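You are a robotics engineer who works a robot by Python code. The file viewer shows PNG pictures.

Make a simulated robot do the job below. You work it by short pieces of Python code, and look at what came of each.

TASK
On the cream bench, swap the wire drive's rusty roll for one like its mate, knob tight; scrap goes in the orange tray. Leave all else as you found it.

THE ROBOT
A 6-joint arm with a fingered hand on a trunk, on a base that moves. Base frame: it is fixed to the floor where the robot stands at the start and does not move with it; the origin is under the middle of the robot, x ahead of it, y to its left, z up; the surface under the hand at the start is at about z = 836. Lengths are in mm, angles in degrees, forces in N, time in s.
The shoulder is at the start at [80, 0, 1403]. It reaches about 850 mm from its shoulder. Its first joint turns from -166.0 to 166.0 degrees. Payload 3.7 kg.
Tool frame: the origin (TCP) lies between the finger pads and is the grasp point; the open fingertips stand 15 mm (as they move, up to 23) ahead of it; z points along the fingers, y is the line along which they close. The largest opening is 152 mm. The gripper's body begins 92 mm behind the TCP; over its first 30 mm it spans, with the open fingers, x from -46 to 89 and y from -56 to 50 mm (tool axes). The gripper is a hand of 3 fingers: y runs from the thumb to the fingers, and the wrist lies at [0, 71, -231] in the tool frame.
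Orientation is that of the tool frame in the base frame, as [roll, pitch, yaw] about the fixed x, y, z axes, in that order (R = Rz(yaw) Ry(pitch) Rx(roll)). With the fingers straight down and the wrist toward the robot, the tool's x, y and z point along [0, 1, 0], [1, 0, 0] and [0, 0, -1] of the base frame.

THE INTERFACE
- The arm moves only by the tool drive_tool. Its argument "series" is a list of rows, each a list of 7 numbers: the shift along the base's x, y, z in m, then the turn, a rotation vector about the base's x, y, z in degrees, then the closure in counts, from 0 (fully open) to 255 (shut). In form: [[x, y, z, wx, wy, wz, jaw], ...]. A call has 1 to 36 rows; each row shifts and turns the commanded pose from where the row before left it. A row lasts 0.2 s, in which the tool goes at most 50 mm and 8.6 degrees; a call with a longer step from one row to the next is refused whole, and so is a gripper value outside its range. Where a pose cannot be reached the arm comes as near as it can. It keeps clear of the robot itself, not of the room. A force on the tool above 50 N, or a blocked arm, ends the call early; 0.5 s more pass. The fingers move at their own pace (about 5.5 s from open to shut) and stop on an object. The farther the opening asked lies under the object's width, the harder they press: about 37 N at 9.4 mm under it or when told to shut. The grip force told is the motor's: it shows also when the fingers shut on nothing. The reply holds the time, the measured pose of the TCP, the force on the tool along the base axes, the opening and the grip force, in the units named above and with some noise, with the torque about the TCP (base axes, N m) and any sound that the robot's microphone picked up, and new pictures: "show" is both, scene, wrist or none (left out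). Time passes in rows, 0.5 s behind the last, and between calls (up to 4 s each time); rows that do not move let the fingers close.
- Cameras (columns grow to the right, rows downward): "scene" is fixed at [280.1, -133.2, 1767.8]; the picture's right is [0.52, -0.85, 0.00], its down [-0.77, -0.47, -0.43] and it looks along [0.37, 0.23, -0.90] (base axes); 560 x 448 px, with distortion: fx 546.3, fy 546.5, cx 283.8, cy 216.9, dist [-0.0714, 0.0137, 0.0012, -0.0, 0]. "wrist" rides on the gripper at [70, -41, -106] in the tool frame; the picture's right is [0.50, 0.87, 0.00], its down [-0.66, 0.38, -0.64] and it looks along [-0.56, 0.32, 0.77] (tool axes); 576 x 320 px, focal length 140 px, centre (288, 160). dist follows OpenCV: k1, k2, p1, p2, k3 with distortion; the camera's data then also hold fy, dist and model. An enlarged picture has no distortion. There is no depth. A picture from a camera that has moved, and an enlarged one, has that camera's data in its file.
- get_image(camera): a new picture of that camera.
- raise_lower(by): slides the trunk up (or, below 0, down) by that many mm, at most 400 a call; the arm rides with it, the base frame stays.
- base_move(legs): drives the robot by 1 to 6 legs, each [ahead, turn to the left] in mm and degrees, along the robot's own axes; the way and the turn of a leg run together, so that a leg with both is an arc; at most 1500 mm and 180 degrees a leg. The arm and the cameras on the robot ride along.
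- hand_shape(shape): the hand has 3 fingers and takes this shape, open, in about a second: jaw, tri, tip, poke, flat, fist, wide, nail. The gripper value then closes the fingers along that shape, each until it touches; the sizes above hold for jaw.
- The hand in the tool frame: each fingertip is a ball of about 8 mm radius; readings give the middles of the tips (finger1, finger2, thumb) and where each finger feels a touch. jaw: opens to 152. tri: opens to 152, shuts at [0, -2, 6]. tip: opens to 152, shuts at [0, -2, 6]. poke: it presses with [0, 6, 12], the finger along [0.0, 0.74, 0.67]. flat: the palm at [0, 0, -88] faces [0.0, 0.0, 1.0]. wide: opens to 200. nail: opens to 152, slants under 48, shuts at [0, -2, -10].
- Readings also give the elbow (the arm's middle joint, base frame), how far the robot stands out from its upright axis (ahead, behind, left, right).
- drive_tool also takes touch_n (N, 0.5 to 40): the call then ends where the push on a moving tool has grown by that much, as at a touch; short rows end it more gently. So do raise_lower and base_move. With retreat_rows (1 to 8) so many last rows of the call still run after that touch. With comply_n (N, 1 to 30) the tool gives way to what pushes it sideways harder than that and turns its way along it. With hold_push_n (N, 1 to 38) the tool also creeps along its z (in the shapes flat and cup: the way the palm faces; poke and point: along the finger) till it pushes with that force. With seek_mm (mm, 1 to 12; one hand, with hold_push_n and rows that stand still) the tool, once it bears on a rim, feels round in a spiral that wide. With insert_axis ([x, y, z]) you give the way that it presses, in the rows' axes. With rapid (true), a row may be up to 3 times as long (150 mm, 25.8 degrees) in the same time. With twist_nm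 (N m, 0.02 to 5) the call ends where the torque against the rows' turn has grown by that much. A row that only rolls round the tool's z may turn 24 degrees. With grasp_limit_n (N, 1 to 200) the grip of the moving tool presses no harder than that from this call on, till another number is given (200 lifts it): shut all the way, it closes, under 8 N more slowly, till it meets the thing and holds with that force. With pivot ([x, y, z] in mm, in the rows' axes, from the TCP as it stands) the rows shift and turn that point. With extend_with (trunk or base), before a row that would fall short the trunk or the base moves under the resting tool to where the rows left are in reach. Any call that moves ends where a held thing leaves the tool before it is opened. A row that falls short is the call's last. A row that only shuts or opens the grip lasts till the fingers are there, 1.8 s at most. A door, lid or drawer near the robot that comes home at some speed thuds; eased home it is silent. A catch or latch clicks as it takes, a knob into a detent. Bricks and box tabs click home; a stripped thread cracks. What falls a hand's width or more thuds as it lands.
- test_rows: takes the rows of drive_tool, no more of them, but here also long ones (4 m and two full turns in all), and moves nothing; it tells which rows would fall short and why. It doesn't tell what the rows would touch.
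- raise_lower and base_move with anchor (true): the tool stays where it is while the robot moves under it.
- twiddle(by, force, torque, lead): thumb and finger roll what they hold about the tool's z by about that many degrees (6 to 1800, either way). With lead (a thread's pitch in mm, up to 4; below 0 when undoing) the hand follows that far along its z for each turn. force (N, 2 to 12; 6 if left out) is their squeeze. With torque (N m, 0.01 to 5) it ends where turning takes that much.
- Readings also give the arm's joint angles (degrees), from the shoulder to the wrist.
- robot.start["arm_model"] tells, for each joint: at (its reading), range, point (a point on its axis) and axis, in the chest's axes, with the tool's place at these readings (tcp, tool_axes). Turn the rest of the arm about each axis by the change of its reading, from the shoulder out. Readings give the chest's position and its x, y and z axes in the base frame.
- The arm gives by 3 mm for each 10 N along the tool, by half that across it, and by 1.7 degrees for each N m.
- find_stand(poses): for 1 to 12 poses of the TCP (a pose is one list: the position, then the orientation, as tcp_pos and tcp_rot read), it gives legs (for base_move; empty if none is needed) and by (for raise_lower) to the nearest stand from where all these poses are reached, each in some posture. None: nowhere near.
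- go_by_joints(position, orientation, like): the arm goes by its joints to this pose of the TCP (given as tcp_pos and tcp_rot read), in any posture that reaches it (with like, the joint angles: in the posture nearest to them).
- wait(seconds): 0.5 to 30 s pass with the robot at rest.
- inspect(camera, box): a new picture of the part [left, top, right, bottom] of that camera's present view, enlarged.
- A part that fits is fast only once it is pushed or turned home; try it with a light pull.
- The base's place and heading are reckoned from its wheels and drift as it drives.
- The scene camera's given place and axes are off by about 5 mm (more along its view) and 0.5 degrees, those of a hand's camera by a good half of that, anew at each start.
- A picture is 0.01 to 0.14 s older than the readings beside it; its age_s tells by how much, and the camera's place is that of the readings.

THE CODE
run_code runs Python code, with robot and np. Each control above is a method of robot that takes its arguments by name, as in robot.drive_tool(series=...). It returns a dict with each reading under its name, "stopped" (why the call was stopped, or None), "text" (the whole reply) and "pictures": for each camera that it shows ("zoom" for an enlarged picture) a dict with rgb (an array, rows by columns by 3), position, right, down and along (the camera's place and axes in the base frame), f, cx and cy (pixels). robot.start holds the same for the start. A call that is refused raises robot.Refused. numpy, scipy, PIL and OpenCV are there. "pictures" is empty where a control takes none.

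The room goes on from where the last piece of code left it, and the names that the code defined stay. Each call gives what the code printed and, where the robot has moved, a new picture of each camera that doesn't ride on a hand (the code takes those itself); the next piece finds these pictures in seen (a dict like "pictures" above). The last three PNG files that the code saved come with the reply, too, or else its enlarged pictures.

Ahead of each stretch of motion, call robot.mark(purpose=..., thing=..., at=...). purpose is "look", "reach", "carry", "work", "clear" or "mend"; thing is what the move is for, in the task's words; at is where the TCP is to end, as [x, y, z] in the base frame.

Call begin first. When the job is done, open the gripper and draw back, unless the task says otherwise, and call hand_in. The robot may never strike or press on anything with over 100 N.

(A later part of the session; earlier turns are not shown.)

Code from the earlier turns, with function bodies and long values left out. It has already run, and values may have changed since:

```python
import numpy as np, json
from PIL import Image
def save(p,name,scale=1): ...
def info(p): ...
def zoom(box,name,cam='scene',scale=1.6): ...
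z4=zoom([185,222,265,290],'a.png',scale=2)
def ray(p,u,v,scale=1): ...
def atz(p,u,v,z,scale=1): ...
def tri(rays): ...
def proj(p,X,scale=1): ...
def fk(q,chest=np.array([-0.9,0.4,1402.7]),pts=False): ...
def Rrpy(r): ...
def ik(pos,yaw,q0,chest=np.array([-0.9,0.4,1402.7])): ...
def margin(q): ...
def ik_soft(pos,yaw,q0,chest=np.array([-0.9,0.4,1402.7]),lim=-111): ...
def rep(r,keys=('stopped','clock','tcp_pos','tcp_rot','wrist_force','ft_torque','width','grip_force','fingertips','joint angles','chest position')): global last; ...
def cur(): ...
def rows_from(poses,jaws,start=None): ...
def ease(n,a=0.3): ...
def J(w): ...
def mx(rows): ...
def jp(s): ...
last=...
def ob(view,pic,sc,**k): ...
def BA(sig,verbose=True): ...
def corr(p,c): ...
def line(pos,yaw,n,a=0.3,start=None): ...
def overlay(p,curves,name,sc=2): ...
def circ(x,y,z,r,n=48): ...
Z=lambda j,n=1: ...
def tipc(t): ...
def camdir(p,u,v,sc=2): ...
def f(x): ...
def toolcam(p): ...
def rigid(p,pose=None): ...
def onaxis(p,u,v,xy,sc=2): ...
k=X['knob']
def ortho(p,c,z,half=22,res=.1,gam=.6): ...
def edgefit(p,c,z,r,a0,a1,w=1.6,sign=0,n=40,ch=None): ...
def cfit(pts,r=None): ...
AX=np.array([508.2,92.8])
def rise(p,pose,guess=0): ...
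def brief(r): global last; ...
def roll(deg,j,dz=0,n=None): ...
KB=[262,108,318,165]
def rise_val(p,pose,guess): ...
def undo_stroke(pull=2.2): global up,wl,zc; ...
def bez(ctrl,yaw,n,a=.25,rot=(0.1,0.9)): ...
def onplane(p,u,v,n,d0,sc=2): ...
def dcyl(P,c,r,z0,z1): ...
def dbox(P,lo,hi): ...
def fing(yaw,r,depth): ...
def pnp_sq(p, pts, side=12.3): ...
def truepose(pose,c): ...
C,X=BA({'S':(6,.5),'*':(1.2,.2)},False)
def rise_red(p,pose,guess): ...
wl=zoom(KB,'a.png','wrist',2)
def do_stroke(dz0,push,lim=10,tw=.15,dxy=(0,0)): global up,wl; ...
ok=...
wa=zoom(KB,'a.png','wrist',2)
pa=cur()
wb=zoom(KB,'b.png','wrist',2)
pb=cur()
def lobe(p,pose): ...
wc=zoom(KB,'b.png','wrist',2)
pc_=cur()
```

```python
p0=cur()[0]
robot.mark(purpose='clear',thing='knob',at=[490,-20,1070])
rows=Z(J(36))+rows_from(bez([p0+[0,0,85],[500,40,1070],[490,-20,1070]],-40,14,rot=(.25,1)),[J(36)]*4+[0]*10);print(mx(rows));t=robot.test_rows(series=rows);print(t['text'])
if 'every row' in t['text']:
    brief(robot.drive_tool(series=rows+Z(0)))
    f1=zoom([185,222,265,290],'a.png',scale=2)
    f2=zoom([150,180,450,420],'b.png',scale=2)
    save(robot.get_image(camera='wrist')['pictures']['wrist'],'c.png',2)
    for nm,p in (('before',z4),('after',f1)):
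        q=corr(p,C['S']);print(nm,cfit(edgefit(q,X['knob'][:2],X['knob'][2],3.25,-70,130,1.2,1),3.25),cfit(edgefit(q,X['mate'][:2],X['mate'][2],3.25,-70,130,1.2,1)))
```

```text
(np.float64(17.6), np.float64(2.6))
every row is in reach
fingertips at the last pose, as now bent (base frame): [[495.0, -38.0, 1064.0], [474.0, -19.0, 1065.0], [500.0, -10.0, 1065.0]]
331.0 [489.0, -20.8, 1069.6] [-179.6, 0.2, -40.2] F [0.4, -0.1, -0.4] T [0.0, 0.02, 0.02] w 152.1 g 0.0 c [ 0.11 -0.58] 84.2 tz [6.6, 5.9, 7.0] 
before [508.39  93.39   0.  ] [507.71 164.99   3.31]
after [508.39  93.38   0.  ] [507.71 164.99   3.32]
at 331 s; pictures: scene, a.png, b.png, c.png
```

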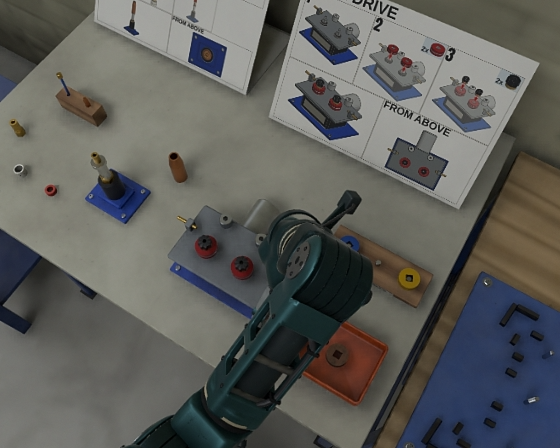

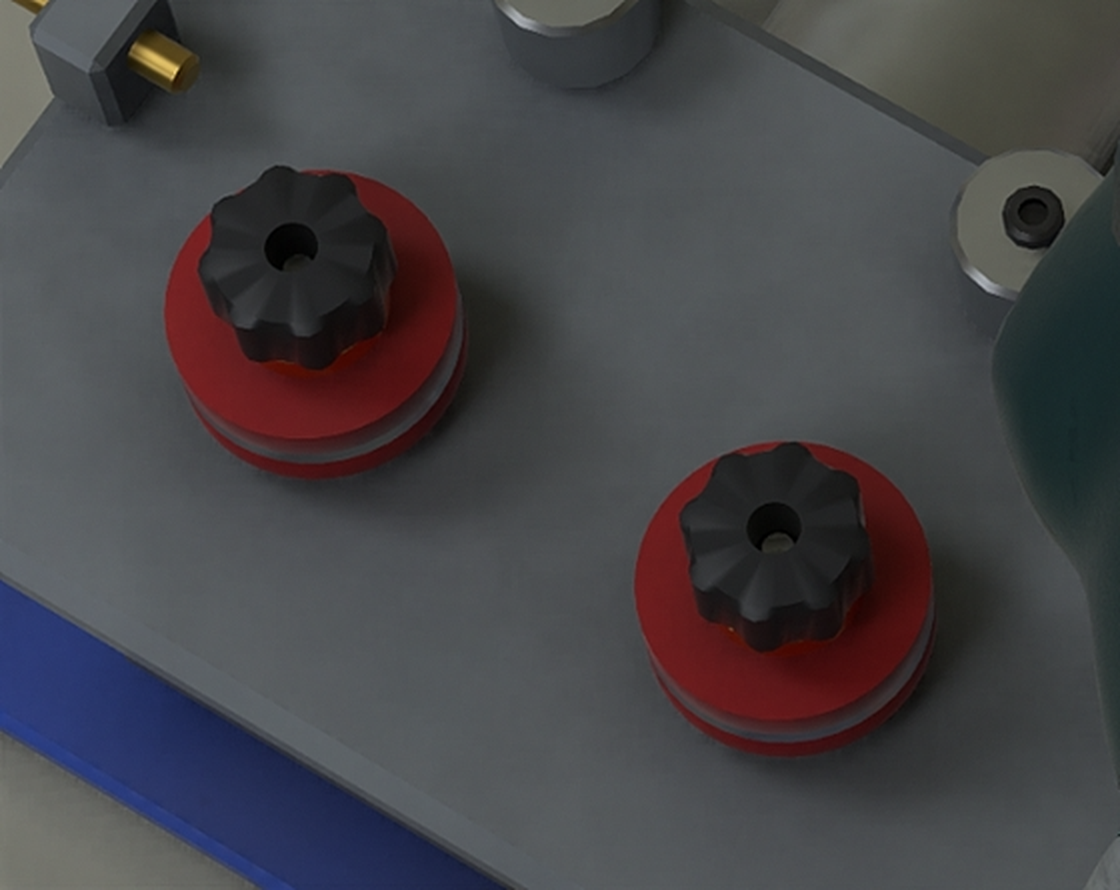

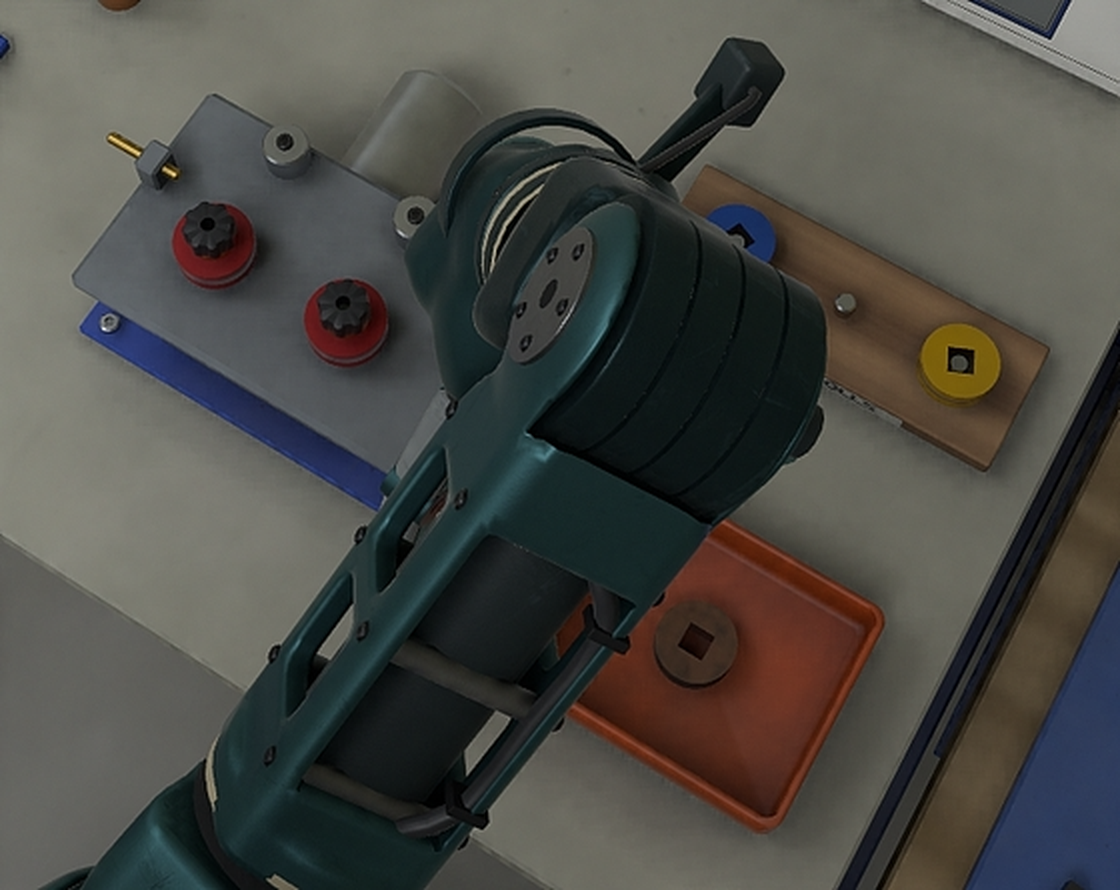

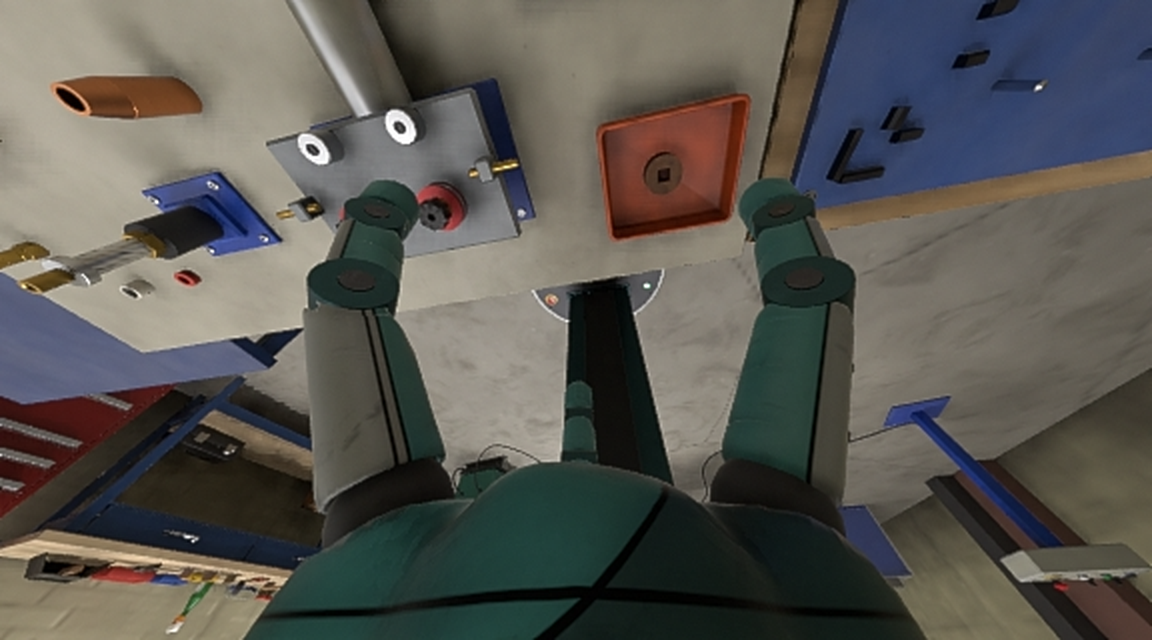

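Request:
hand_in()

```text
Handed in.
```

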